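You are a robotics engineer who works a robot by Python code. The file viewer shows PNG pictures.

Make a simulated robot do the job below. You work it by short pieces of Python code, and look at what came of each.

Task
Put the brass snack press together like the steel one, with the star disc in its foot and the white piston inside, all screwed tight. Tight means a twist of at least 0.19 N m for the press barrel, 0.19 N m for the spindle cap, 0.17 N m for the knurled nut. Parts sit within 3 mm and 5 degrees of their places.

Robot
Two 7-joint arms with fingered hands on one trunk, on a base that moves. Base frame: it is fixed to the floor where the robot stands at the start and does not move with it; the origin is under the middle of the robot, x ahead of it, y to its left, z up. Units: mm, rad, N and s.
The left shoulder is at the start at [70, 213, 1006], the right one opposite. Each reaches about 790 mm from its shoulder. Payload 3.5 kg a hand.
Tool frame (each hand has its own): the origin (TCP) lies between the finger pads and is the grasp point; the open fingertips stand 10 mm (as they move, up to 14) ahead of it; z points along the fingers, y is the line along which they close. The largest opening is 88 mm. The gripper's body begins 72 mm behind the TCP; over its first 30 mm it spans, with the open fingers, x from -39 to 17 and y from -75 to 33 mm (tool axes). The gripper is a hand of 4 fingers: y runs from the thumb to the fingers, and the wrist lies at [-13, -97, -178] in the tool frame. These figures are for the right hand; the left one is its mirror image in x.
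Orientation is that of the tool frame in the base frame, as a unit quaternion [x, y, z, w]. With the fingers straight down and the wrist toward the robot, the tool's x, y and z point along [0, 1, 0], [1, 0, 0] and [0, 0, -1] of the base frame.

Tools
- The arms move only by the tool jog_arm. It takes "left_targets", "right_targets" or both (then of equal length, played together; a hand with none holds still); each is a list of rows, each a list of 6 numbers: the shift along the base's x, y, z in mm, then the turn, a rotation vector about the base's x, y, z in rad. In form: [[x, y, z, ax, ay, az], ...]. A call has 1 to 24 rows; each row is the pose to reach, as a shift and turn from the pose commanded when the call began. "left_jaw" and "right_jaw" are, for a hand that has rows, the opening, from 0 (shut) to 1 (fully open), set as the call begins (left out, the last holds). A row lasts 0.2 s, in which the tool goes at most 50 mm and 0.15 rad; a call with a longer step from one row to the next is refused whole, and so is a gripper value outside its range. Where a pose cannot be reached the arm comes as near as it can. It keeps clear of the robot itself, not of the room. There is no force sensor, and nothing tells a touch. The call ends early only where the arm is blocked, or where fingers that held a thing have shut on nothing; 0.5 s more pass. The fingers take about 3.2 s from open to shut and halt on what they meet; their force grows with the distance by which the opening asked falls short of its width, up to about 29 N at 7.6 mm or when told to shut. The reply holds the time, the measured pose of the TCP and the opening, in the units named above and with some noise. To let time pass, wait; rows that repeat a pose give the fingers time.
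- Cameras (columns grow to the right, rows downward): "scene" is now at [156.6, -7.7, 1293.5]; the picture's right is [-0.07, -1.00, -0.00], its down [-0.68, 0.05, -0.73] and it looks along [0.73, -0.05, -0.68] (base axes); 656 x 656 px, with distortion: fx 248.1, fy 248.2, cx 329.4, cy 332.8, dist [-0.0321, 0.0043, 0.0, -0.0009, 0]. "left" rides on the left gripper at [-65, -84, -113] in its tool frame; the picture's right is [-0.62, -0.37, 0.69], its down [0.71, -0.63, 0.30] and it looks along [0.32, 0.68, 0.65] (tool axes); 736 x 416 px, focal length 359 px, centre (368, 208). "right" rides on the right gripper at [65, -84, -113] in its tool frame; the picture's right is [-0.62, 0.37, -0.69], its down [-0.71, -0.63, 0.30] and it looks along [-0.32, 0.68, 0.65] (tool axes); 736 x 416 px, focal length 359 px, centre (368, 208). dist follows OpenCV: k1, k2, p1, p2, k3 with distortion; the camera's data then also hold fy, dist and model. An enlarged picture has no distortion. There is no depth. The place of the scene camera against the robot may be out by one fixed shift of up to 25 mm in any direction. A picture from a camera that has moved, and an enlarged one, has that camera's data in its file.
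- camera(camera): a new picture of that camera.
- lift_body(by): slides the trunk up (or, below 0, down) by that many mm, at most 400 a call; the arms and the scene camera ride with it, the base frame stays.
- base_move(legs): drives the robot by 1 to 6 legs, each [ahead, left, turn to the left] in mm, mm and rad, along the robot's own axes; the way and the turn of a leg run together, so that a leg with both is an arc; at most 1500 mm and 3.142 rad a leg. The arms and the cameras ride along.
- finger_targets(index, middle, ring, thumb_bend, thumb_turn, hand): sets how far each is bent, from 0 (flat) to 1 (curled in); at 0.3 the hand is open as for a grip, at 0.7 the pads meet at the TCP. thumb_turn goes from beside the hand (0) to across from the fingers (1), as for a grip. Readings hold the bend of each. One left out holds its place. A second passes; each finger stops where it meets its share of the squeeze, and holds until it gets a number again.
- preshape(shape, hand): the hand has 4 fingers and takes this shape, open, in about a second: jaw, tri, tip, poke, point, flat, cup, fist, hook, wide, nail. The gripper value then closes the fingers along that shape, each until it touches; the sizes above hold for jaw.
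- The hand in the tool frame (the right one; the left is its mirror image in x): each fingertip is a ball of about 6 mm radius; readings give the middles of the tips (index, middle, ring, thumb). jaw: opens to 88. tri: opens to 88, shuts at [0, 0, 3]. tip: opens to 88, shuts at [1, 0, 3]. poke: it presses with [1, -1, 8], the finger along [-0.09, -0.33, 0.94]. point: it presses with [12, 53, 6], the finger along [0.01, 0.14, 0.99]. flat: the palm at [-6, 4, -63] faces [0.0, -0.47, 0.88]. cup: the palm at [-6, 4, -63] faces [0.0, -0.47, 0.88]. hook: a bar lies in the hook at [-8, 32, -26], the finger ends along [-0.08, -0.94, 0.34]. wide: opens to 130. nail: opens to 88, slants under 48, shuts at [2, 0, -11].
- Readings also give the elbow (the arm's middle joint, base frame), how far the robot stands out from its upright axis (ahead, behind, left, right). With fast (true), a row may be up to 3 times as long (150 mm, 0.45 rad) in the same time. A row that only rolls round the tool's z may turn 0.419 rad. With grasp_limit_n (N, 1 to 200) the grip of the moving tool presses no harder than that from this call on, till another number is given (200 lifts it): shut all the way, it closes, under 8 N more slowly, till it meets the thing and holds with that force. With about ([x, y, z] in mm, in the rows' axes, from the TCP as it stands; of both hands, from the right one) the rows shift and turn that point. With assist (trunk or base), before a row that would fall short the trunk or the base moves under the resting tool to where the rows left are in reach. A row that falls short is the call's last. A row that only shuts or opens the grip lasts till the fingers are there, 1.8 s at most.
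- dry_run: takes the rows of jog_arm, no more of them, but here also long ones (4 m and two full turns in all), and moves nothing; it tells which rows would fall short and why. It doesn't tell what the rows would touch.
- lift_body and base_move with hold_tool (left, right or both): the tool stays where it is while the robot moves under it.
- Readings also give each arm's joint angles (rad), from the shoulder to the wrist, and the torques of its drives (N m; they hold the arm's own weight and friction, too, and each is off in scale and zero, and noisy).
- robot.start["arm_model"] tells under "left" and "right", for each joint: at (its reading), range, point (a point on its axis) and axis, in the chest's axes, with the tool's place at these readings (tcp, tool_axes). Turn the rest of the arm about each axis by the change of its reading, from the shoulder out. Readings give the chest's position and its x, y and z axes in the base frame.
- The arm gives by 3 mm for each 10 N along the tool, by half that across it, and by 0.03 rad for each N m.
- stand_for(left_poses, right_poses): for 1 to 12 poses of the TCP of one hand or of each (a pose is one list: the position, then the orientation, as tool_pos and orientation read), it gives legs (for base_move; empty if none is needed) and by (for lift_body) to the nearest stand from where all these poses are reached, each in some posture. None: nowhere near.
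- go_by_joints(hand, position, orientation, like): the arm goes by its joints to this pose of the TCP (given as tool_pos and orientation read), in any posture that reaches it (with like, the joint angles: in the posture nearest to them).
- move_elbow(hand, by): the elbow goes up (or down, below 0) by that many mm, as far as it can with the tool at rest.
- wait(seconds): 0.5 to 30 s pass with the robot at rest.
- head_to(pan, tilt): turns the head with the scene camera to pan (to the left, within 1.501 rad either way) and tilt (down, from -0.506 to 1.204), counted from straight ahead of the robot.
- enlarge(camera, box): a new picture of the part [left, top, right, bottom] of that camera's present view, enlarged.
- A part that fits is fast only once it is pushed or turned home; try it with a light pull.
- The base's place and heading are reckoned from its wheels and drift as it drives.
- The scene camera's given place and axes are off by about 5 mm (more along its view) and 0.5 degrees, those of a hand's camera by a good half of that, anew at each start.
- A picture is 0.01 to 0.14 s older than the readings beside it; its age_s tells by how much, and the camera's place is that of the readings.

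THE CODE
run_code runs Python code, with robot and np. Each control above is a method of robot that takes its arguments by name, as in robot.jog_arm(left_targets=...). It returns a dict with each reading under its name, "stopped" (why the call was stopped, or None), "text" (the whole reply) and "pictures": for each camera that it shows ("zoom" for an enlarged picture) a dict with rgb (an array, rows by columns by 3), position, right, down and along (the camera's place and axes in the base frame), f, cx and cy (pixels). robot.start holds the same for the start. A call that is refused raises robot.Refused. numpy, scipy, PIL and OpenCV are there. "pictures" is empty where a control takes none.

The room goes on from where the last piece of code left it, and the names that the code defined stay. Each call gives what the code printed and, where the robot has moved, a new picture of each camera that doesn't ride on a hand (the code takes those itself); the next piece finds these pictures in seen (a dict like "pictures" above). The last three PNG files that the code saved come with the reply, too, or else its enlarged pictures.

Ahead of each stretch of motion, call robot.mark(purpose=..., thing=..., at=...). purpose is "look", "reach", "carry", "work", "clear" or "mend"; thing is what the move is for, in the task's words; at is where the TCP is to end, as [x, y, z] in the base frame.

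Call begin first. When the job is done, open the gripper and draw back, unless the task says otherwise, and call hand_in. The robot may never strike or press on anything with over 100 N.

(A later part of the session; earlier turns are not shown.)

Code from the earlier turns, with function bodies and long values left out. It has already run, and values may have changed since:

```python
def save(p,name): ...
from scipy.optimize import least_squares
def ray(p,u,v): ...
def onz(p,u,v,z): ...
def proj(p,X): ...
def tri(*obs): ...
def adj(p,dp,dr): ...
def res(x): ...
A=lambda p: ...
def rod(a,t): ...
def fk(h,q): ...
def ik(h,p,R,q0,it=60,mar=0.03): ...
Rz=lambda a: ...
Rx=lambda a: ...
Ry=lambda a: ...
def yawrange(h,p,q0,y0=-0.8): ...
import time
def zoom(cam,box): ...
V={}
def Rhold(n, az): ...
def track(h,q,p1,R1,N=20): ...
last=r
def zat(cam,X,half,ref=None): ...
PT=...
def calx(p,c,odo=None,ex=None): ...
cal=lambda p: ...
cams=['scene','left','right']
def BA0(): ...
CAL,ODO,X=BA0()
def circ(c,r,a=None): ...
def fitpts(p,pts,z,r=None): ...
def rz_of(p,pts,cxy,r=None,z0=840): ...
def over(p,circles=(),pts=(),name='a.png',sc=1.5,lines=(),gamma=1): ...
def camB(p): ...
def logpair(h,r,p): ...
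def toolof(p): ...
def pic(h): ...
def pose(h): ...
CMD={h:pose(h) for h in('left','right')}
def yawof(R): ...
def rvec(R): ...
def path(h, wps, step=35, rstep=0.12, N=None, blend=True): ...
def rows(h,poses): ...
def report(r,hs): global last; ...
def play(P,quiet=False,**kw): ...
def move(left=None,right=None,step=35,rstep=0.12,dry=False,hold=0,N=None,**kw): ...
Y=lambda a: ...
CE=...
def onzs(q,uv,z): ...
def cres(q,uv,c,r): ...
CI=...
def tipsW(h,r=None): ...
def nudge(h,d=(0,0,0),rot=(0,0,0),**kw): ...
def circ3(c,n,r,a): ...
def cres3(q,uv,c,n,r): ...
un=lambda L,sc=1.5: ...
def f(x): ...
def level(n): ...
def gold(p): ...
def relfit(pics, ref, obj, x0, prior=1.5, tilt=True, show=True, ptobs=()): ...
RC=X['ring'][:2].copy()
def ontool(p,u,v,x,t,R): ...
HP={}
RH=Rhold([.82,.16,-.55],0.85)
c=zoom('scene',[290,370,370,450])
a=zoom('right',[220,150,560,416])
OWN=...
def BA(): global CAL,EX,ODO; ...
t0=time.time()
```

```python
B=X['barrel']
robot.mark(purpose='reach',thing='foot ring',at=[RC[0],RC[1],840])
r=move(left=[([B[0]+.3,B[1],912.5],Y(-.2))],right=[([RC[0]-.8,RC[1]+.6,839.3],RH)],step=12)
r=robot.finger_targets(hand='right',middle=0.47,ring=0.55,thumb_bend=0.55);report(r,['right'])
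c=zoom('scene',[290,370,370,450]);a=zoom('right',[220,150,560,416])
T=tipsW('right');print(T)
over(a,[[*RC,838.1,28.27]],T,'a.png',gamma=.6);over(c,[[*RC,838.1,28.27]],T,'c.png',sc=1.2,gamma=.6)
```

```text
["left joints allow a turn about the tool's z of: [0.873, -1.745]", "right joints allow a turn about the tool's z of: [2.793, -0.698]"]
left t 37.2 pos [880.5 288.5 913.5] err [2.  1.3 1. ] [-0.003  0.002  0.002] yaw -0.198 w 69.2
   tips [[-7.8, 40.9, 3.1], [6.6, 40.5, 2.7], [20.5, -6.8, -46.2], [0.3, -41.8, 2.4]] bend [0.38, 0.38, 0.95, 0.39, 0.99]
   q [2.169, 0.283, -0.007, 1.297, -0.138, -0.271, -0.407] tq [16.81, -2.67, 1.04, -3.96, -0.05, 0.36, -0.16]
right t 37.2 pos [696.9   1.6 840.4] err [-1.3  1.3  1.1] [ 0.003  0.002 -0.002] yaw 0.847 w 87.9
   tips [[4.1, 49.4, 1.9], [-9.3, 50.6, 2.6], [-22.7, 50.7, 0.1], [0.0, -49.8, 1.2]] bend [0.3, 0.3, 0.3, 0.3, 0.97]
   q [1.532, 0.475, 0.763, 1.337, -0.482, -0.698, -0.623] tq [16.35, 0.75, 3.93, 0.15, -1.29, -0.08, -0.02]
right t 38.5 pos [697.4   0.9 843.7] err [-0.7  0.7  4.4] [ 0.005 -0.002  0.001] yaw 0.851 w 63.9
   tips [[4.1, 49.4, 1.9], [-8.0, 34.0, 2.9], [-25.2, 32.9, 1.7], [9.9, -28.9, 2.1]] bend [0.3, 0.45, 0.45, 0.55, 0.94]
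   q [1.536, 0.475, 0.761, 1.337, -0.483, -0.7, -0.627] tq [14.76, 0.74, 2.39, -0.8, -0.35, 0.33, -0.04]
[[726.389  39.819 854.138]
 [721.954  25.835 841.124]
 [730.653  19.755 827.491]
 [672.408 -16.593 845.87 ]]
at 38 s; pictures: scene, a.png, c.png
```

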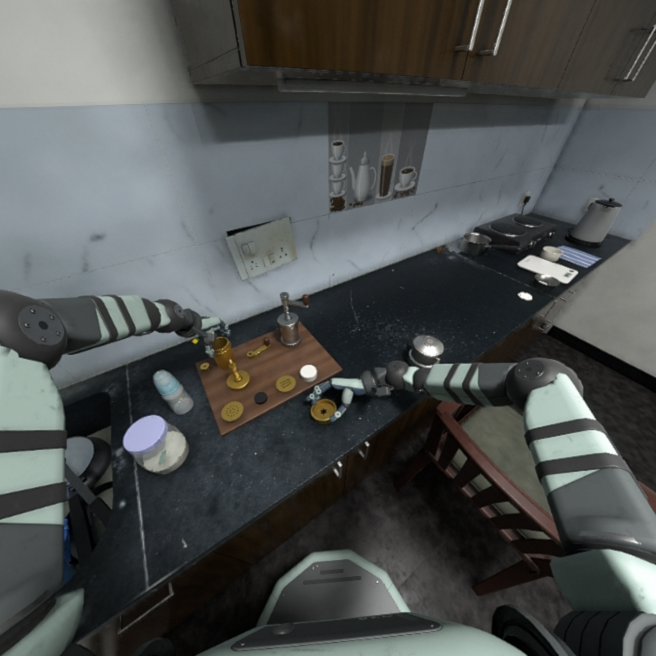

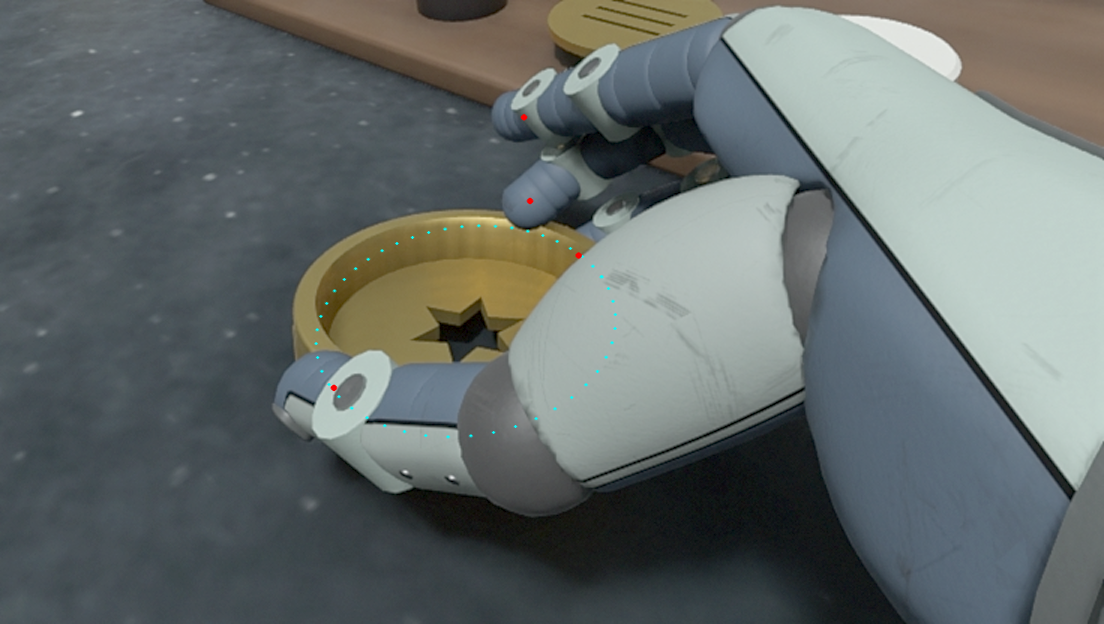

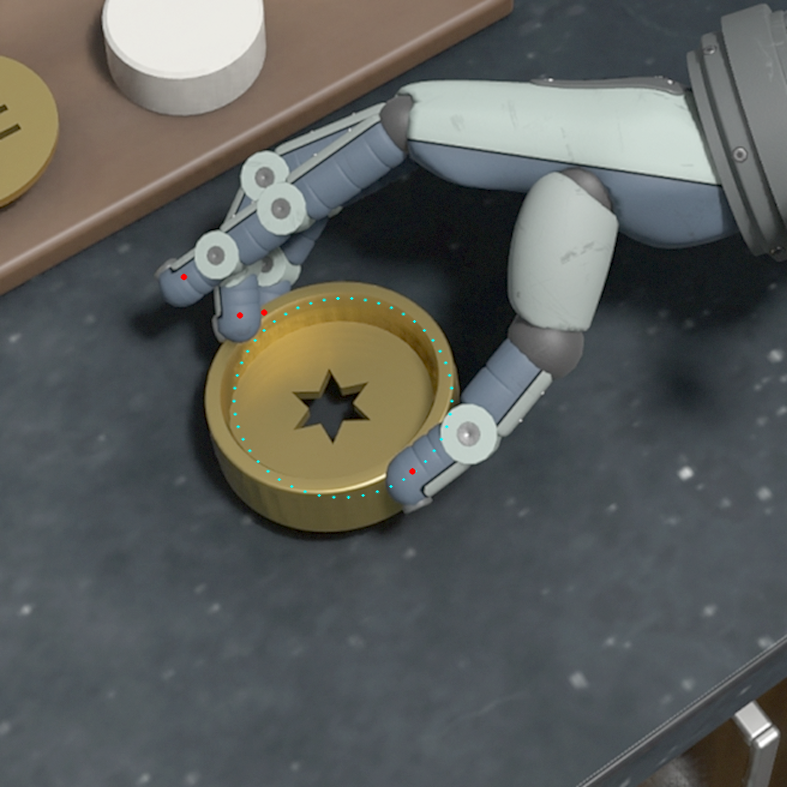

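```python
robot.mark(purpose='mend',thing='foot ring',at=[RC[0],RC[1],841])
r=robot.finger_targets(hand='right',thumb_bend=0.37,thumb_turn=0.985)
RH=Rhold([.82,.235,-.52],0.85)
r=move(right=[([RC[0]-1.5,RC[1]+2,840.3],RH)],rstep=.04)
c=zoom('scene',[290,370,370,450]);a=zoom('right',[220,150,560,416])
T=tipsW('right');print(T)
over(a,[[*RC,838.1,28.27]],T,'a.png',gamma=.6);over(c,[[*RC,838.1,28.27]],T,'c.png',sc=1.2,gamma=.6)
```

```text
["right joints allow a turn about the tool's z of: [2.793, -0.524]"]
right t 40.3 pos [695.8   2.6 841. ] err [-1.6  0.9  0.7] [-0.005  0.003 -0.006] yaw 0.844 w 81.1
   tips [[4.1, 49.4, 1.9], [-7.9, 34.7, 3.3], [-25.2, 32.9, 1.7], [0.0, -46.7, 2.3]] bend [0.3, 0.44, 0.45, 0.37, 0.98]
   q [1.482, 0.487, 0.792, 1.314, -0.541, -0.714, -0.649] tq [15.2, 0.7, 4.51, -0.13, -1.32, -0.1, -0.06]
[[724.507  40.588 854.741]
 [720.588  28.277 840.771]
 [729.466  22.268 826.982]
 [664.304 -29.897 829.055]]
at 40 s; pictures: scene, a.png, c.png
```

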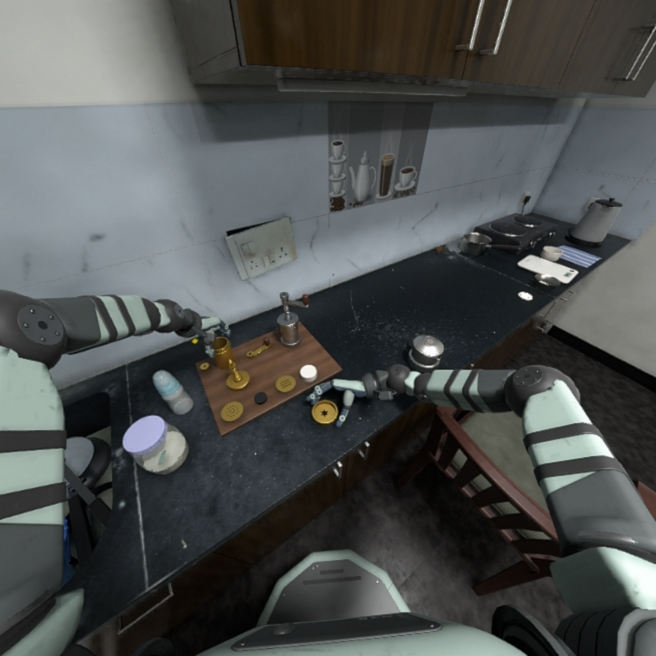

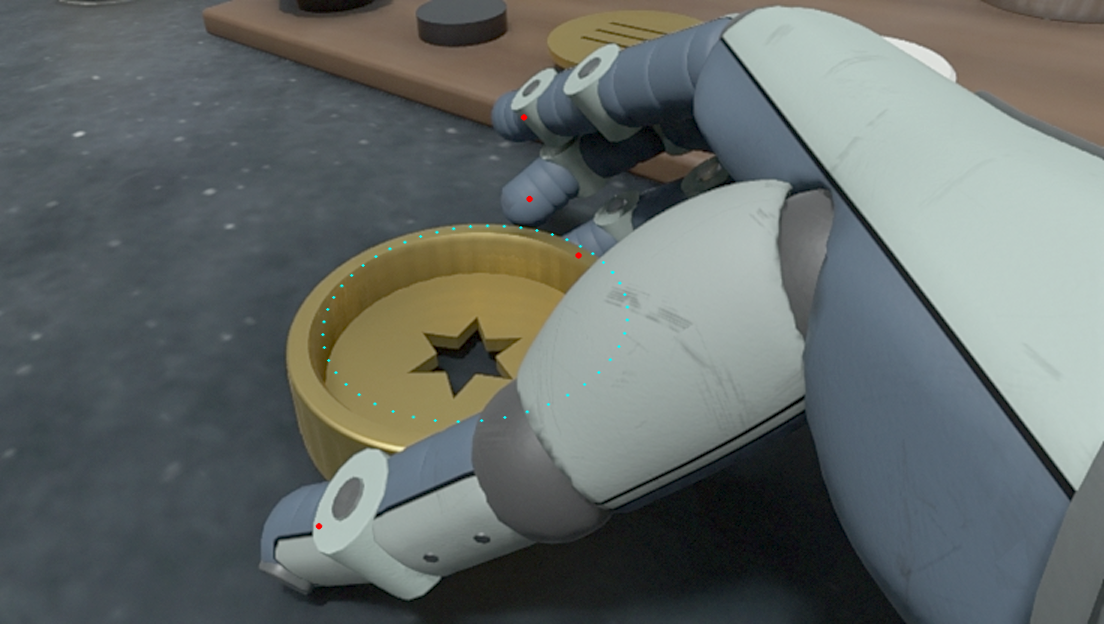

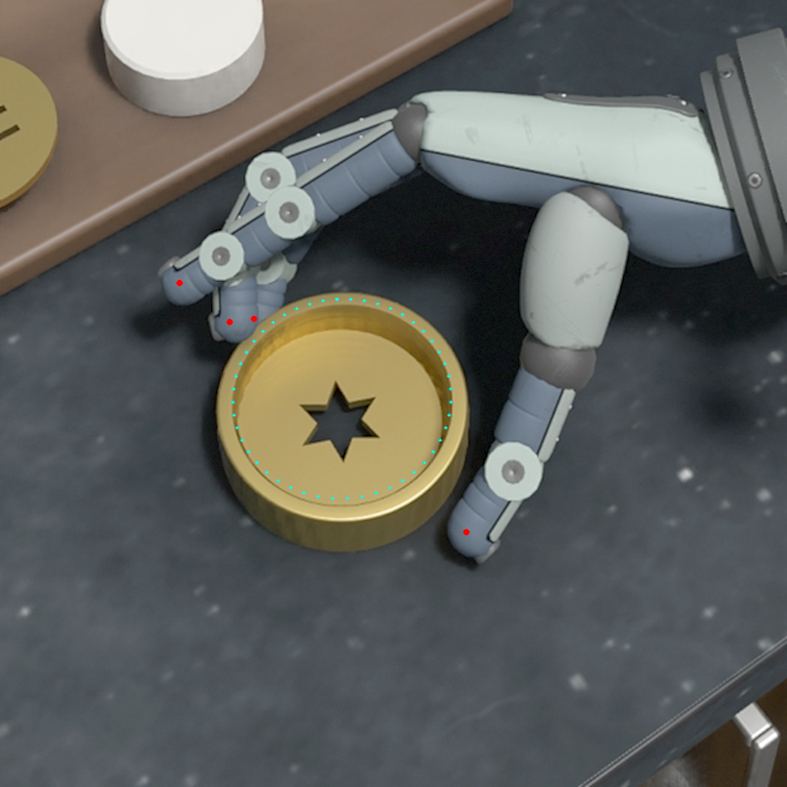

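```python
robot.mark(purpose='reach',thing='foot ring',at=[RC[0],RC[1],841])
r=robot.finger_targets(hand='right',thumb_bend=0.53,thumb_turn=1.0);report(r,['right'])
T=tipsW('right');print(T)
robot.mark(purpose='reach',thing='press barrel',at=[B[0],B[1],913])
r=nudge('left',left_jaw=0,grasp_limit_n=20)
c=zoom('scene',[290,370,370,450]);a=zoom('right',[220,150,560,416]);a2=zat('right',[B[0],B[1],890],60);b=zoom('left',[280,170,620,416])
save(np.vstack([over(a,[[*RC,838.1,28.27]],T,None,gamma=.6,sc=1),a2['rgb']]),'a.png');over(c,[[*RC,838.1,28.27]],T,'c.png',sc=1,gamma=.6);over(b,[[*B,24]],tipsW('left'),'b.png',sc=1)
```

```text
right t 41.5 pos [695.7   2.6 841. ] err [-1.7  1.   0.7] [-0.004  0.003 -0.007] yaw 0.843 w 56.3
   tips [[4.1, 49.4, 1.9], [-8.4, 41.6, 2.5], [-27.8, 41.7, 2.2], [1.2, -21.8, 2.8]] bend [0.3, 0.37, 0.36, 0.55, 0.99]
   q [1.48, 0.489, 0.792, 1.312, -0.541, -0.714, -0.651] tq [16.6, 0.16, 4.15, 0.5, -1.36, 0.03, -0.01]
[[724.494  40.601 854.728]
 [725.743  32.684 842.35 ]
 [736.254  28.465 826.596]
 [679.475 -11.174 835.457]]
["left joints allow a turn about the tool's z of: [0.873, -1.745]"]
left t 43.8 pos [878.7 287.5 915.2] err [0.1 0.4 2.7] [-0.003 -0.002  0.003] yaw -0.197 w 42.7
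   tips [[-7.7, 27.8, 3.3], [7.1, 29.8, 3.0], [20.2, -4.3, -54.5], [0.1, -31.5, 3.5]] bend [0.5, 0.49, 1.0, 0.54, 1.0]
   q [2.173, 0.286, -0.009, 1.304, -0.14, -0.26, -0.408] tq [15.46, -1.72, 0.5, -2.66, 0.2, -0.03, -0.23]
at 44 s; pictures: scene, a.png, c.png, b.png
```

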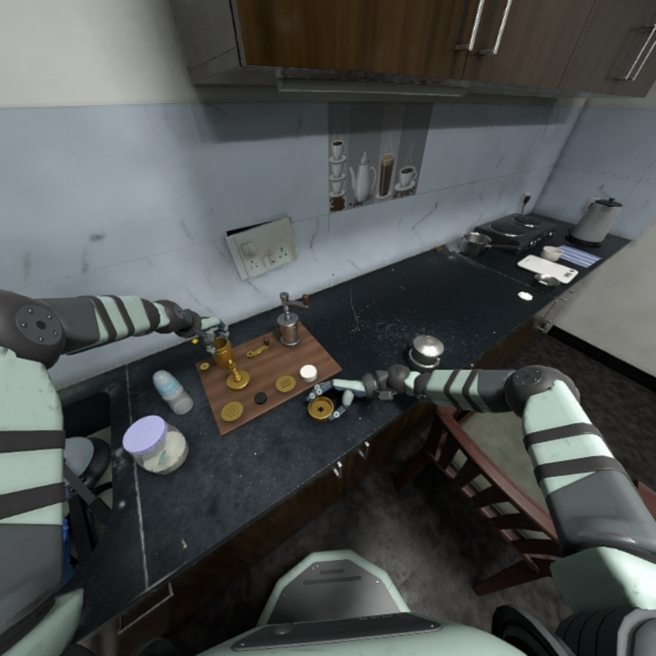

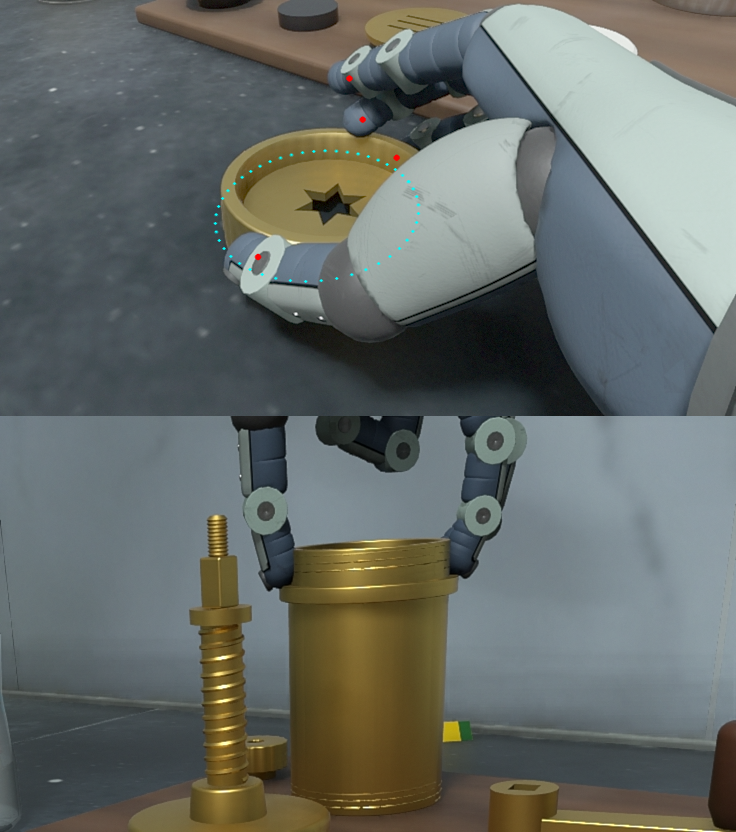

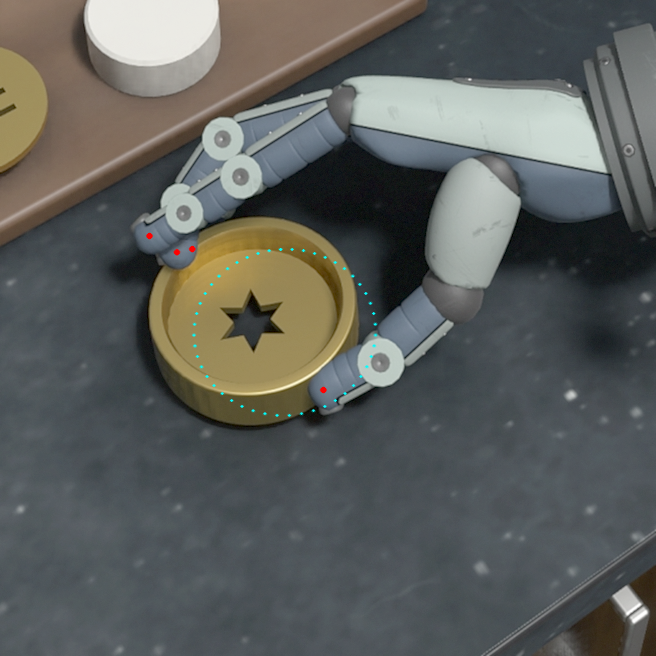

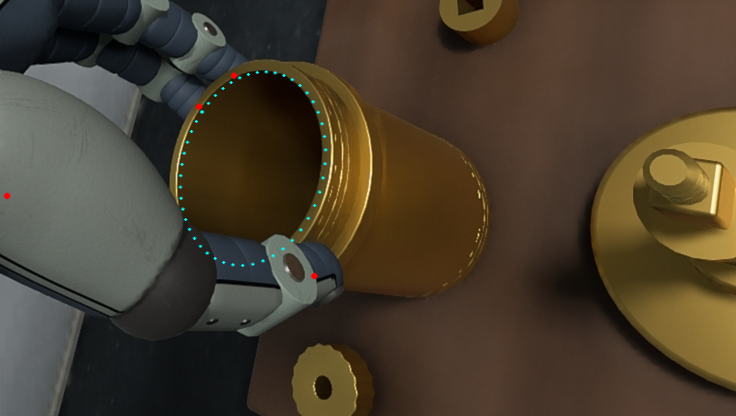

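```python
c=zat('scene',[704,8,835],20);a=zat('right',[704,8,835],75)
save(c,'a.png');save(a,'b.png')
```

```text
at 44 s; pictures: a.png, b.png
```

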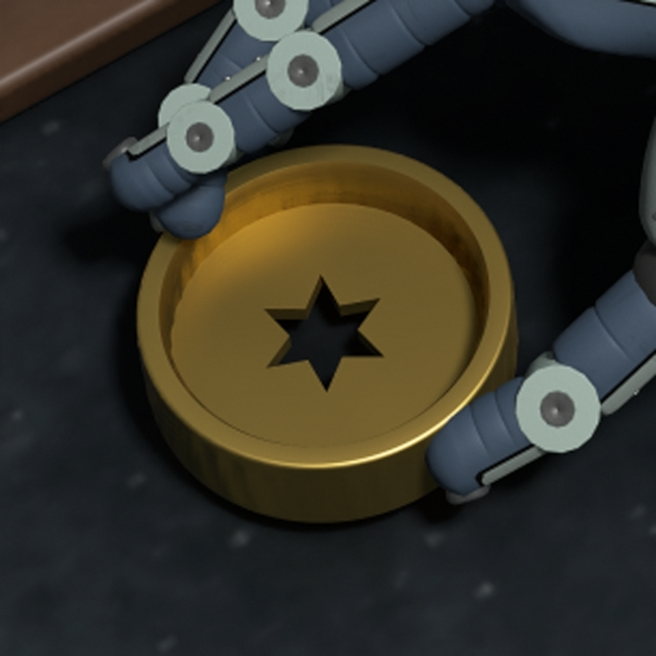

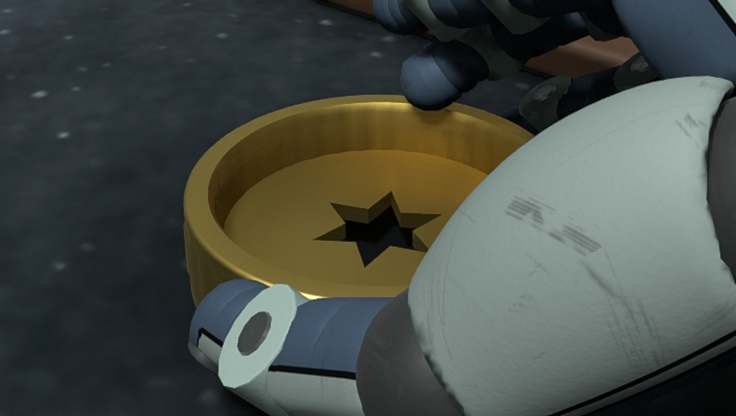

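```python
obj=[(0,[(160,310),(335,163),(489,295),(325,446),(450,395),(200,398),(450,207)],0,28.25),(0,[(137,315),(340,145),(514,295)],-.3,32.25),(0,[(325,522),(220,492),(400,508)],-16.4,32.25),
(1,[(208,195),(370,102),(300,282),(480,121),(260,129)],0,28.25),(1,[(184,205),(370,95)],-.3,32.25)]
pr_,nr=relfit([c,a],[],obj,[704,8,838],prior=.4)
print(relfit([c],[],[o for o in obj if o[0]==0],[704,8,838],prior=.2))
```

```text
obj [707.06   8.8  839.54] n [0.076 0.017] cam shifts [-0.6 -0.1 -0.4  0.6  0.1  0.4] rms 1.02 max 2.2
obj [706.36   8.91 842.45] n [ 0.078 -0.016] cam shifts [ 0. -0.  0.] rms 0.8 max 2.4
(array([706.355,   8.907, 842.449]), array([ 0.078, -0.016,  1.   ]))
at 44 s; pictures: none, as the robot has not moved
```

```python
def about(h,Rr,c,d=(0,0,0)):
    c=np.array(c,float);return (c+Rr@(CMD[h][0]-c)+np.array(d,float),Rr@CMD[h][1])
robot.mark(purpose='mend',thing='foot ring',at=[696,2,837])
r=move(right=[about('right',level([.085,.035,1]),[738,18,821.6])],rstep=.04)
r=robot.finger_targets(hand='right',middle=0.28);report(r,['right'])
print(tipsW('right'))
c=zat('scene',[704,8,835],20);a=zat('right',[704,8,835],75)
save(c,'a.png');save(a,'b.png')
```

```text
["right joints allow a turn about the tool's z of: [2.967, -0.524]"]
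right t 44.7 pos [695.    1.3 837.2] err [-1.   0.2  1. ] [-0.002  0.003 -0.007] yaw 0.854 w 56.1
   tips [[4.1, 49.4, 1.9], [-7.9, 42.0, 2.3], [-28.2, 42.3, 1.8], [1.2, -21.8, 2.8]] bend [0.3, 0.37, 0.36, 0.56, 0.99]
   q [1.461, 0.496, 0.784, 1.321, -0.592, -0.689, -0.728] tq [16.21, 0.59, 4.1, 0.67, -1.48, -0.01, 0.0]
right t 45.9 pos [692.9   2.1 840.1] err [-3.1  1.1  3.9] [-0.002  0.01  -0.006] yaw 0.854 w 65.5
   tips [[4.1, 49.4, 1.9], [-7.8, 52.1, 3.3], [-27.0, 37.2, 1.0], [-0.5, -30.4, 1.6]] bend [0.3, 0.29, 0.41, 0.5, 1.0]
   q [1.466, 0.496, 0.784, 1.325, -0.588, -0.689, -0.721] tq [14.94, 1.29, 2.77, -0.31, -0.58, 0.36, -0.31]
[[720.402  39.57  857.448]
 [728.431  40.293 848.182]
 [731.658  24.574 829.785]
 [673.374 -18.731 829.543]]
at 46 s; pictures: scene, a.png, b.png
```

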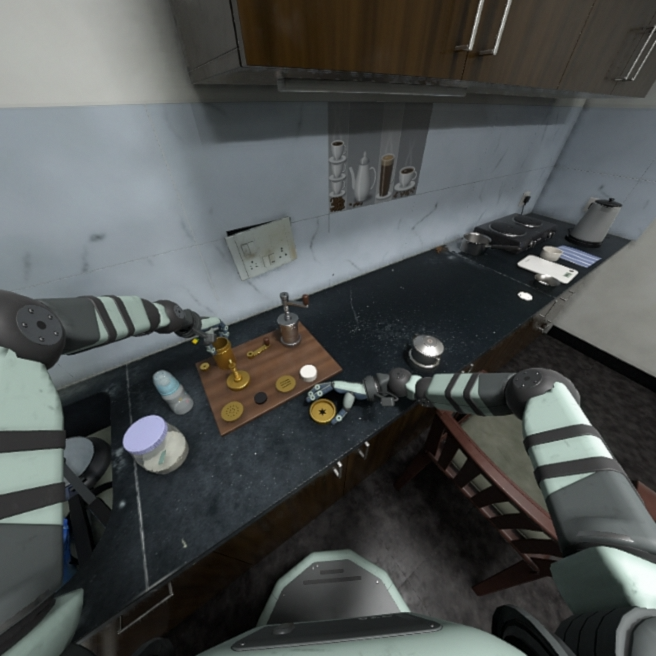

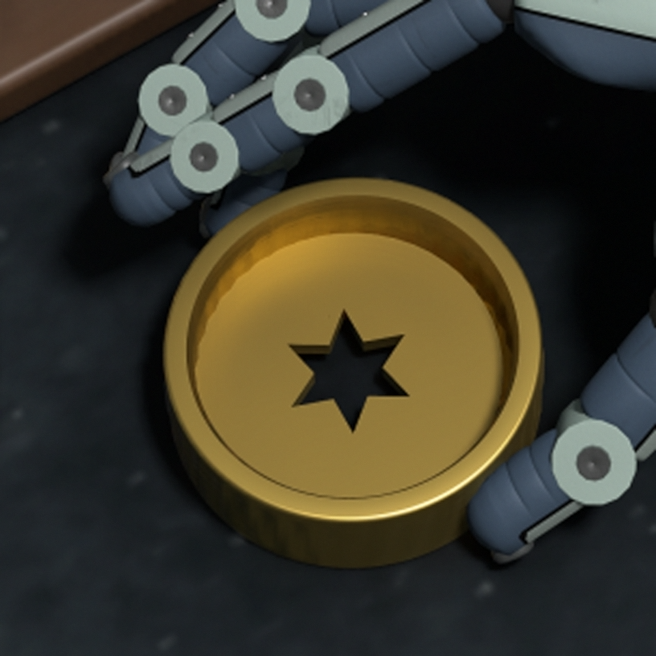

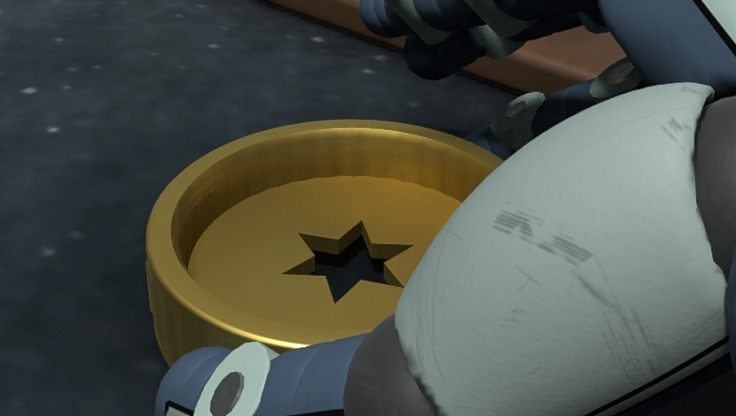

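```python
obj=[(0,[(187,350),(358,195),(519,338),(352,498)],0,28.25),(0,[(164,355),(360,177),(542,340)],-.3,32.25),(0,[(358,570),(250,540),(440,552)],-16.4,32.25),
(1,[(171,232),(350,128),(300,343),(470,152),(230,157)],0,28.25),(1,[(146,240),(350,120)],-.3,32.25)]
pr_,nr=relfit([c,a],[],obj,[701,3,838],prior=.7)
print(fitpts(c,obj[0][1],838,28.25))
RC=fitpts(c,obj[0][1],838,28.25)[0][:2]
ringpics=(c,a)
t6,R6=toolof(V['r6']);tn,Rn=pose('right')
for n,(ur,us) in dict(pip=((591,68),(278,194)),dip=((532,89),(213,241)),tip=((347,487),(504,444))).items():
    P,e=tri((cal(V['r6']),*un(ur)),(cal(V['s6']),*un(us,1.2)));P=R6.T@(P-t6);w=tn+Rn@(P-[4,0,0]);print(n,P,e,w,np.linalg.norm(w[:2]-RC))
for n in('mcp','palm1','tb1','tmcp'):
    w=tn+Rn@HP[n][0];print(n,w,np.linalg.norm(w[:2]-RC),HP[n][1])
```

```text
obj [698.79   2.24 839.42] n [-0.013 -0.035] cam shifts [-0.1 -2.2 -0.5  0.1  2.2  0.5] rms 1.37 max 3.3
(array([700.299,   4.529,  20.   ]), np.float64(0.2))
pip [ 13.534  36.431 -30.545] [0.2, 0.2] [725.543   9.43  875.213] 25.715726900393037
dip [ 11.902  43.638 -10.426] [0.3, 0.3] [720.803  27.836 865.305] 31.04273192192468
tip [  9.187 -46.259 -16.285] [0.6, 0.6] [669.167 -41.107 838.779] 55.243482994380535
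mcp [737.866 -22.684 895.074] 46.3877284468691 10
palm1 [733.253 -41.611 893.413] 56.69943626235328 12
tb1 [700.959 -59.519 862.973] 64.05131292137625 14
tmcp [690.43  -54.185 852.518] 59.53770854966427 11
at 46 s; pictures: none, as the robot has not moved
```

```python
r=robot.finger_targets(hand='right',index=0.05);report(r,['right'])
print(tipsW('right'))
c=zat('scene',[715,8,850],30);a=zoom('right',[230,100,640,380])
over(c,[[*RC,838,28.25]],[],'a.png',sc=1);over(a,[[*RC,838,28.25]],[],'b.png',sc=1)
```

```text
right t 47.2 pos [692.7   2.3 840.3] err [-3.4  1.2  4.1] [-0.002  0.011 -0.006] yaw 0.854 w 94.2
   tips [[9.0, 77.0, -15.7], [-7.8, 52.1, 3.3], [-27.0, 37.2, 1.0], [-2.2, -30.3, 2.1]] bend [0.04, 0.29, 0.41, 0.6, 1.0]
   q [1.466, 0.496, 0.784, 1.325, -0.586, -0.691, -0.719] tq [14.07, 0.88, 2.59, -0.99, -0.66, 0.4, -0.39]
[[743.503  48.613 879.308]
 [728.191  40.459 848.287]
 [731.39   24.731 829.893]
 [673.923 -18.481 828.193]]
at 47 s; pictures: scene, a.png, b.png
```

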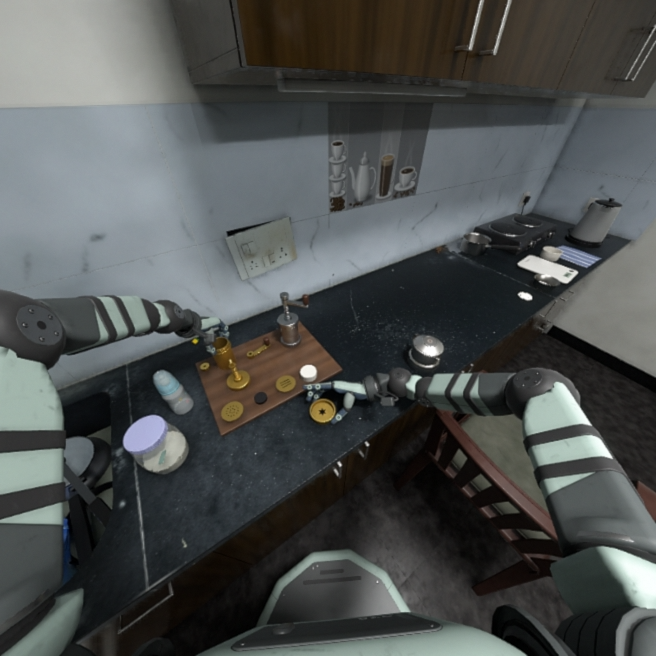

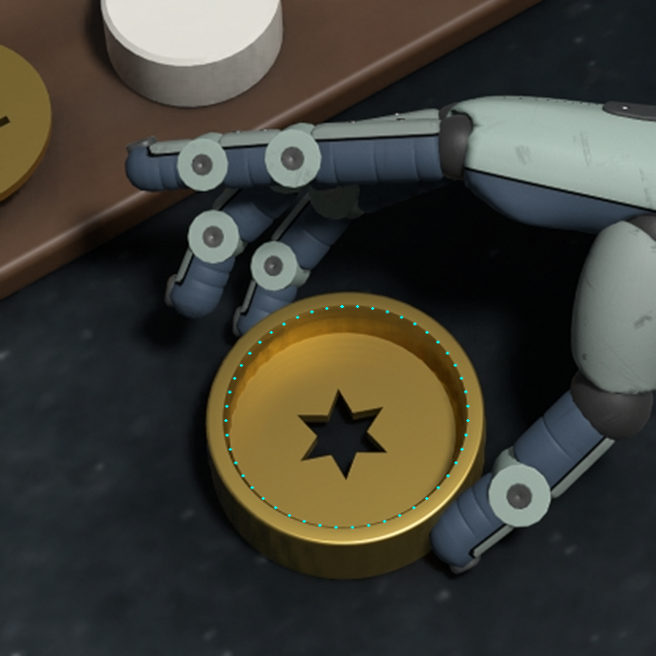

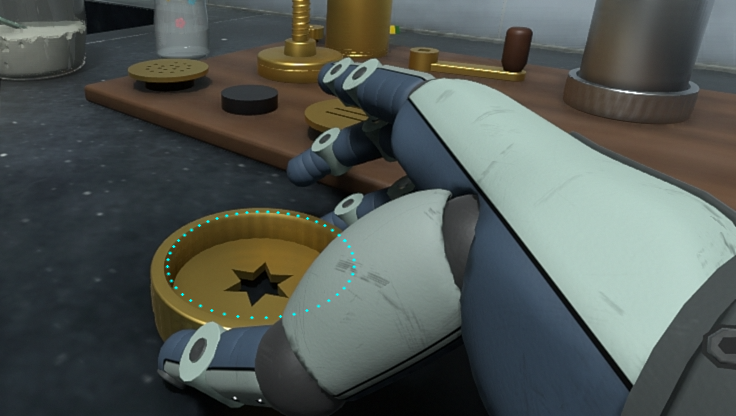

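```python
RC=fitpts(c,[(223,415),(350,305),(468,408),(345,526)],838,28.25)[0][:2];print(RC,onz(cal(c),455,143,895))
robot.mark(purpose='carry',thing='press barrel',at=[RC[0],RC[1],915])
b0=zoom('left',[280,170,620,416])
r=move(left=[([B[0],B[1],935],Y(-.2)),([873,255,952],Y(-.3))],step=15)
b=zoom('left',[280,170,620,416]);sl=np.s_[40:240,170:500];m0=gold(b0);m1=gold(b);iou=(m0&m1)[sl].sum()/m0[sl].sum();print(iou)
assert r['left_grip_width']>38
r=move(left=[([862,205,952],Y(-.4)),([800,140,952],Y(-.65)),([705,95,948],Y(-1.0)),([RC[0]-1,RC[1]+15,938],Y(-1.2)),([RC[0],RC[1],926],Y(-1.2))],step=28)
a=zoom('right',[190,150,490,400]);b=zoom('left',[370,190,650,380]);c=zat('scene',[*RC,865],26)
save(a,'a.png');save(b,'b.png');save(c,'c.png')
```

```text
[700.546   4.759] [733.908 -23.097 895.   ]
["left joints allow a turn about the tool's z of: [0.873, -1.92]"]
left t 48.6 pos [872.8 255.6 954.1] err [-0.2  0.6  2.1] [-0.002  0.003  0.001] yaw -0.299 w 42.5
   tips [[-8.4, 28.7, 2.7], [6.8, 29.2, 4.0], [20.3, -4.3, -54.8], [1.1, -29.9, 1.5]] bend [0.49, 0.48, 1.0, 0.54, 1.0]
   q [2.267, 0.244, 0.003, 1.344, -0.162, -0.337, -0.435] tq [17.87, -2.23, 1.63, -5.56, -0.27, 0.59, -0.11]
0.9503123637948568
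["left joints allow a turn about the tool's z of: [2.793, -0.873]"]
left t 52.8 pos [701.3   4.2 928. ] err [ 0.7 -0.5  2. ] [-0.006  0.004  0.   ] yaw -1.2 w 42.1
   tips [[-8.4, 28.7, 2.7], [8.0, 29.2, 3.7], [20.3, -4.3, -54.8], [-0.4, -31.0, 3.6]] bend [0.49, 0.49, 1.0, 0.52, 1.0]
   q [2.407, -0.042, 0.241, 1.84, -0.421, -0.192, -0.853] tq [15.04, 2.78, 1.59, -3.41, -0.81, 0.45, -0.12]
at 53 s; pictures: scene, a.png, b.png, c.png
```

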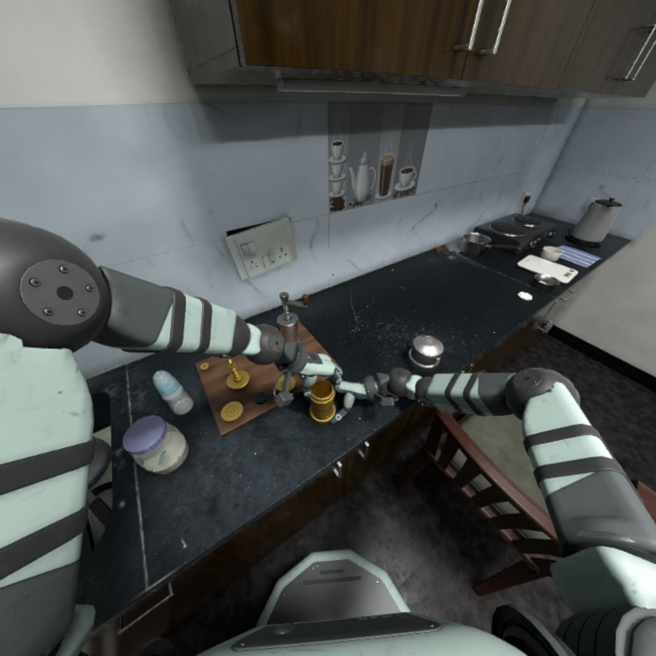

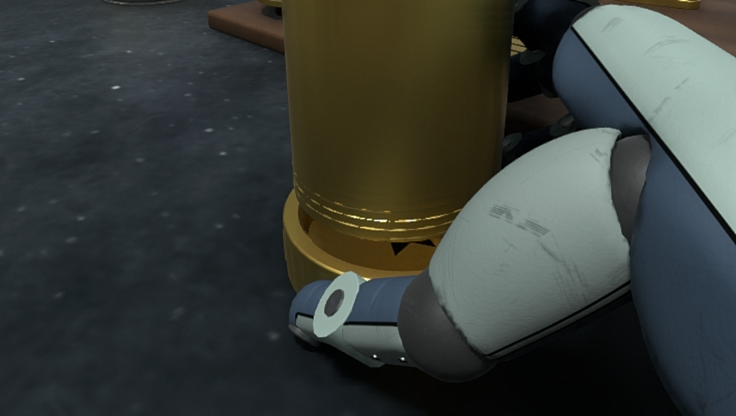

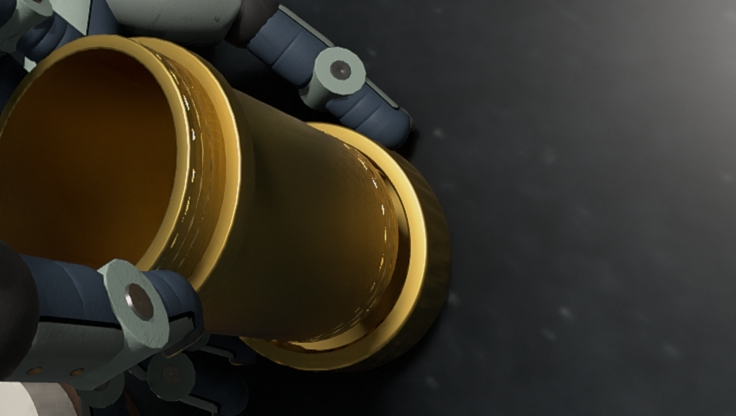

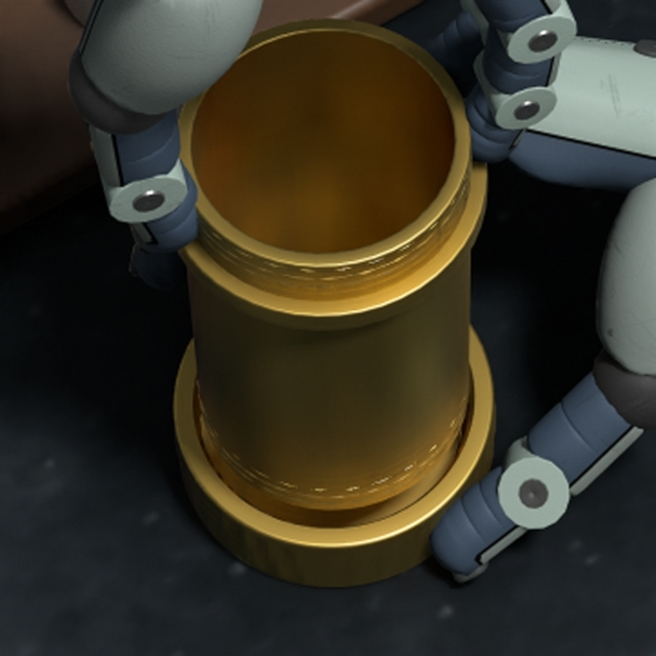

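```python
def relfit(pics,ref,obj,x0,prior=1.5,tilt=True,show=True,ptobs=(),sil=(),refsil=(),refpt=(),rotp=.002):
    Q=[cal(p) for p in pics];m=len(pics);prior=np.broadcast_to(prior,m).repeat(3);rotp=np.broadcast_to(rotp,m).repeat(3)
    def silres(q,uv,c,n,rr):
        out=[]
        for u,v in uv:
            o,d=ray(q,u,v);w=np.cross(d,n);w/=np.linalg.norm(w);out.append((abs(w@(c-o))-rr)*q['f']/np.linalg.norm(c-o))
        return out
    def cq(x):return [adj(Qi,x[5+3*i:8+3*i],x[5+3*m+3*i:8+3*m+3*i]) for i,Qi in enumerate(Q)]
    def f(x):
        q=cq(x)
        n=np.array([x[3],x[4],1]);n/=np.linalg.norm(n);r=[]
        for i,uv,c,rr in ref:r+=list(cres3(q[i],uv,np.array(c),[0,0,1],rr))
        for i,uv,dz,rr in obj:r+=list(cres3(q[i],uv,x[:3]+dz*n,n,rr))
        for i,uv,dz in ptobs:r+=list(2*(proj(q[i],x[:3]+dz*n)[0]-uv))
        for i,uv,P in refpt:r+=list(2*(proj(q[i],np.array(P))[0]-uv))
        for i,uv,rr in sil:r+=silres(q[i],uv,x[:3],n,rr)
        for i,uv,c,rr in refsil:r+=silres(q[i],uv,np.array(c),np.array([0,0,1.]),rr)
        r=np.array(r)/1.5;r=np.sign(r)*np.sqrt(2*(np.sqrt(1+r*r)-1))
        return np.r_[r,x[5:5+3*m]/prior,x[5+3*m:]/rotp,x[3:5]/(.1 if tilt else .002)]
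    s=least_squares(f,np.r_[x0,0,0,np.zeros(6*m)],x_scale='jac');sd=np.sqrt(np.diag(np.linalg.pinv(s.jac.T@s.jac)))
    global QF;QF=cq(s.x)
    if show:print('obj',s.x[:3].round(2),'n',s.x[3:5].round(3),'sd',sd[:5].round(3),'cam shifts',s.x[5:5+3*m].round(1),'rms',np.sqrt(np.mean(s.fun**2)).round(2),'max',np.abs(s.fun).max().round(1))
    return s.x[:3],np.r_[s.x[3:5],1]
ref=[(0,[(298,215),(330,256),(400,271)],[*RC,838],28.25),(0,[(282,222)],[*RC,837.7],32.25),
(1,[(410,240),(310,350),(380,326),(385,173)],[*RC,838],28.25),(1,[(320,122),(310,371)],[*RC,837.7],32.25),(1,[(451,260),(425,330)],[*RC,821.6],32.25),
(2,[(192,410),(335,528),(475,400),(410,504),(250,505)],[*RC,838],28.25),(2,[(174,415),(495,405)],[*RC,837.7],32.25),(2,[(340,588),(250,565)],[*RC,821.6],32.25)]
obj=[(0,[(400,241),(340,230),(440,238)],0,27),(1,[(398,245),(375,305)],0,27),(2,[(335,510),(410,488),(250,485)],0,27),
(1,[(105,48),(176,160),(150,246),(30,86)],84.2,23.9),(2,[(191,150),(330,30),(454,135),(320,254)],84.2,23.9),(2,[(325,315),(430,275)],72.7,29.8),(1,[(242,170),(215,268)],72.7,29.8)]
sil=[(0,[(283,10),(292,170),(513,30),(503,150)],27.1),(1,[(260,101),(330,135),(220,333)],27.1),(2,[(190,290),(196,370),(471,270),(470,350)],27.1)]
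pb,nb=relfit([a,b,c],ref,obj,[*RC,846],prior=[3,1.5,.5],rotp=[.006,.003,.001],sil=sil);print(RC)
```

```text
obj [698.84   4.45 845.83] n [ 0.018 -0.   ] sd [0.263 0.216 0.4   0.003 0.003] cam shifts [-0.9  1.1  0.1 -0.5 -0.   0.1 -0.3  0.  -0.2] rms 0.61 max 2.0
[700.546   4.759]
at 53 s; pictures: none, as the robot has not moved
```

```python
p1,R1_=about('left',level(nb),pb,[RC[0]-pb[0],RC[1]-pb[1],-4])
tq0=np.array(last['left_joint torques'])
r=move(left=[(p1,R1_),(p1-[0,0,9],R1_)],step=4)
def wrench(h,r,tq0):
    t,R,Ps,As=fk(h,np.array(r[h+'_joint angles']));J=np.r_[np.cross(As,t-Ps).T/1000,As.T]
    W=1/np.array([.35,.35,.2,.15,.07,.06,.03]);d=np.array(r[h+'_joint torques'])-tq0
    return np.linalg.lstsq(J.T*W[:,None],d*W,rcond=None)[0]
print(wrench('left',r,tq0))
def look3():
    global a,b,c
    a=zoom('right',[190,150,490,400]);b=zoom('left',[370,190,650,380]);c=zat('scene',[*RC,865],26)
    save(np.vstack([a['rgb'],b['rgb']]),'a.png');save(c,'c.png')
look3()
```

```text
["left joints allow a turn about the tool's z of: [2.793, -0.873]"]
left t 54.1 pos [701.2   4.6 915.9] err [ 0.4 -0.5  2.8] [-0.     0.002 -0.   ] yaw -1.2 w 42.1
   tips [[-8.4, 28.7, 2.7], [8.0, 30.3, 3.3], [20.3, -4.3, -54.8], [0.7, -30.0, 3.2]] bend [0.49, 0.48, 1.0, 0.52, 1.0]
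   q [2.382, -0.051, 0.232, 1.847, -0.417, -0.147, -0.88] tq [14.39, 2.41, 0.78, -2.3, -0.28, 0.1, -0.21]
[-2.614  1.915 -1.173  0.128 -0.357  0.155]
at 54 s; pictures: scene, a.png, c.png
```

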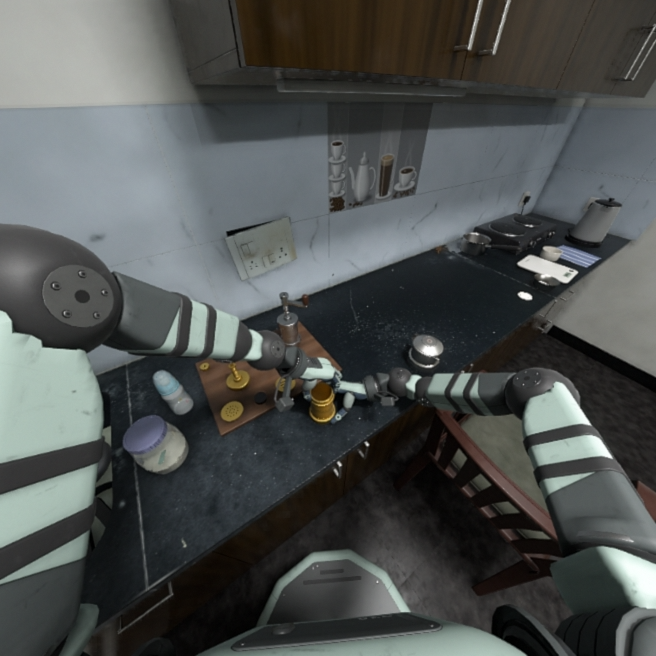

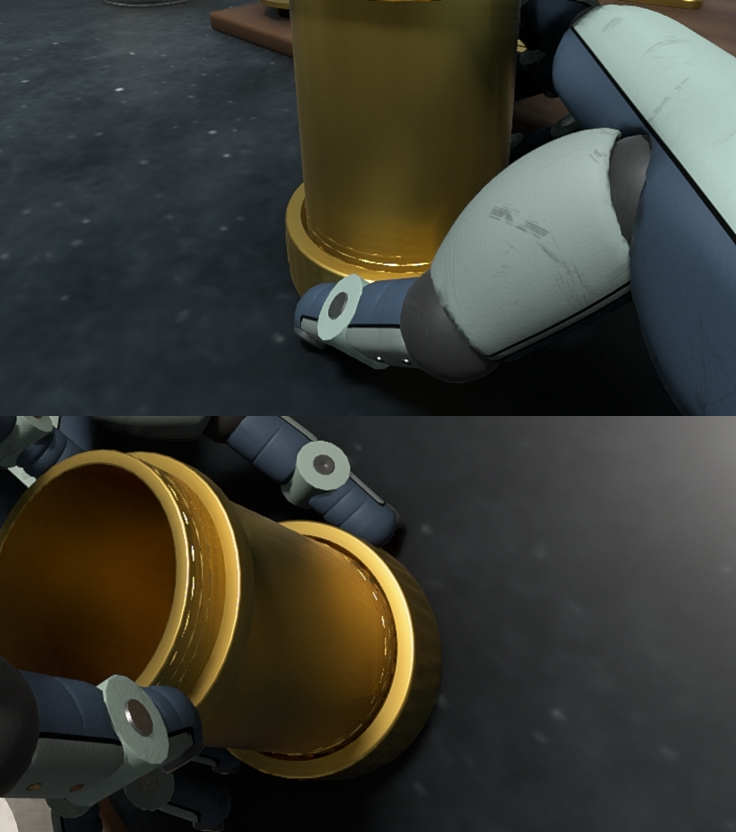

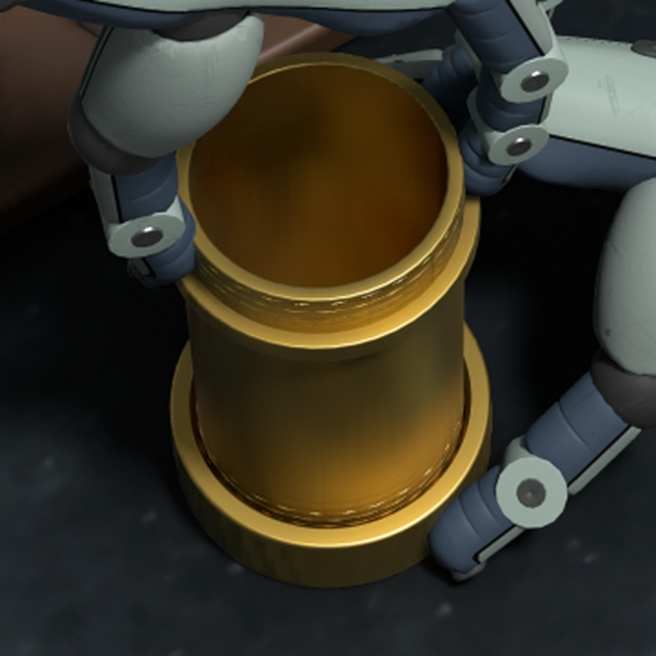

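```python
def meas_barrel(ptsL,ptsS,refL,refS):
    ref=[(0,refL,[*RC,838],28.25),(1,refS,[*RC,838],28.25)]
    return relfit([b,c],ref,[(0,ptsL,84.2,23.9),(1,ptsS,84.2,23.9)],[*RC,833],prior=[1.5,.7],rotp=[.003,.001],tilt=False)
pL=[(105,48),(176,160),(150,246),(30,86)]
meas_barrel(pL,[(190,182),(325,65),(447,172),(318,287)],[(397,230),(300,341),(300,118),(368,315)],[(188,410),(332,528),(471,400),(407,504),(246,505)])
t,R=toolof(b)
for zz in(917,918,919):
    cc=fitpts(b,pL,zz,23.9);print(cc,R.T@(np.r_[cc[0][:2],zz]-t))
print(CMD['left'][0],CMD['left'][1][:,2])
```

```text
obj [701.06   4.58 833.18] n [0. 0.] sd [0.635 0.345 0.944 0.002 0.002] cam shifts [ 0.1 -0.  -0.2 -0.3 -0.3 -0.2] rms 0.52 max 1.7
(array([701.292,   4.183,  20.   ]), np.float64(0.24)) [-0.091  0.421 -1.138]
(array([700.716,   4.847,  20.   ]), np.float64(0.09)) [-0.373 -0.401 -2.147]
(array([700.143,   5.515,  20.   ]), np.float64(0.24)) [-0.65  -1.224 -3.156]
[700.852   5.105 913.018] [ 0.018 -0.    -1.   ]
at 54 s; pictures: none, as the robot has not moved
```

```python
robot.mark(purpose='work',thing='press barrel',at=[RC[0],RC[1],911])
def twist(ang,dz=0,c=None,rs=.14,h='left',d0=(0,0,0),ease=.2,**kw):
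    p0,R0=CMD[h];p0=p0+np.array(d0,float);c=p0 if c is None else np.r_[c[:2],p0[2]]
    N=int(np.ceil(abs(ang)*(1+ease)/rs));P=[]
    for t in np.arange(1,N+1)/N:
        f=t-ease*np.sin(2*np.pi*t)/(2*np.pi);P.append((c+Rz(ang*f)@(p0-c)+[0,0,dz*f],Rz(ang*f)@R0))
    return play({h:P},**kw)
def Lstate():
    t,R=pose('left');return t
r=nudge('left',(0,0,-3),step=2);print(wrench('left',r,tq0))
c0_=zat('scene',[*RC,865],26)
AX=CMD['left'][0]+CMD['left'][1]@[-.4,-.4,0]
r=twist(-2.2,-1.2,AX)
print(r['right_fingertips'],r['right_joint torques'])
look3();save(c0_,'b.png')
```

```text
["left joints allow a turn about the tool's z of: [2.793, -0.873]"]
left t 54.8 pos [701.7   4.5 914.9] err [ 0.9 -0.6  4.9] [-0.005 -0.001  0.   ] yaw -1.2 w 42.1
   tips [[-8.4, 28.7, 2.7], [8.0, 30.3, 3.3], [20.3, -4.3, -54.8], [0.7, -30.0, 3.2]] bend [0.49, 0.49, 1.0, 0.52, 1.0]
   q [2.379, -0.049, 0.232, 1.847, -0.421, -0.141, -0.883] tq [12.21, 1.44, 0.3, -1.63, 0.26, -0.19, -0.19]
[-0.495  0.654 -6.665  0.267  0.041  0.023]
["left joints allow a turn about the tool's z of: [0.698, -3.316]"]
left t 59.1 pos [700.4   4.1 913.3] err [ 0.6 -0.9  4.4] [ 0.004  0.002 -0.001] yaw 2.882 w 42.9
   tips [[-6.9, 28.0, 3.1], [6.9, 29.6, 3.6], [20.3, -4.3, -54.8], [-0.3, -30.7, 2.9]] bend [0.49, 0.49, 1.0, 0.53, 1.0]
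   q [1.785, -0.246, 0.41, 0.672, -0.813, -1.883, -2.091] tq [14.5, 1.2, 0.56, -2.41, 0.09, 0.04, -0.23]
[[9.0, 77.0, -15.7], [-7.8, 52.1, 3.3], [-27.7, 37.5, 2.8], [-1.6, -27.5, 2.3]] [14.37, 0.33, 3.09, -0.08, -0.93, 0.19, -0.19]
at 59 s; pictures: scene, a.png, c.png, b.png
```

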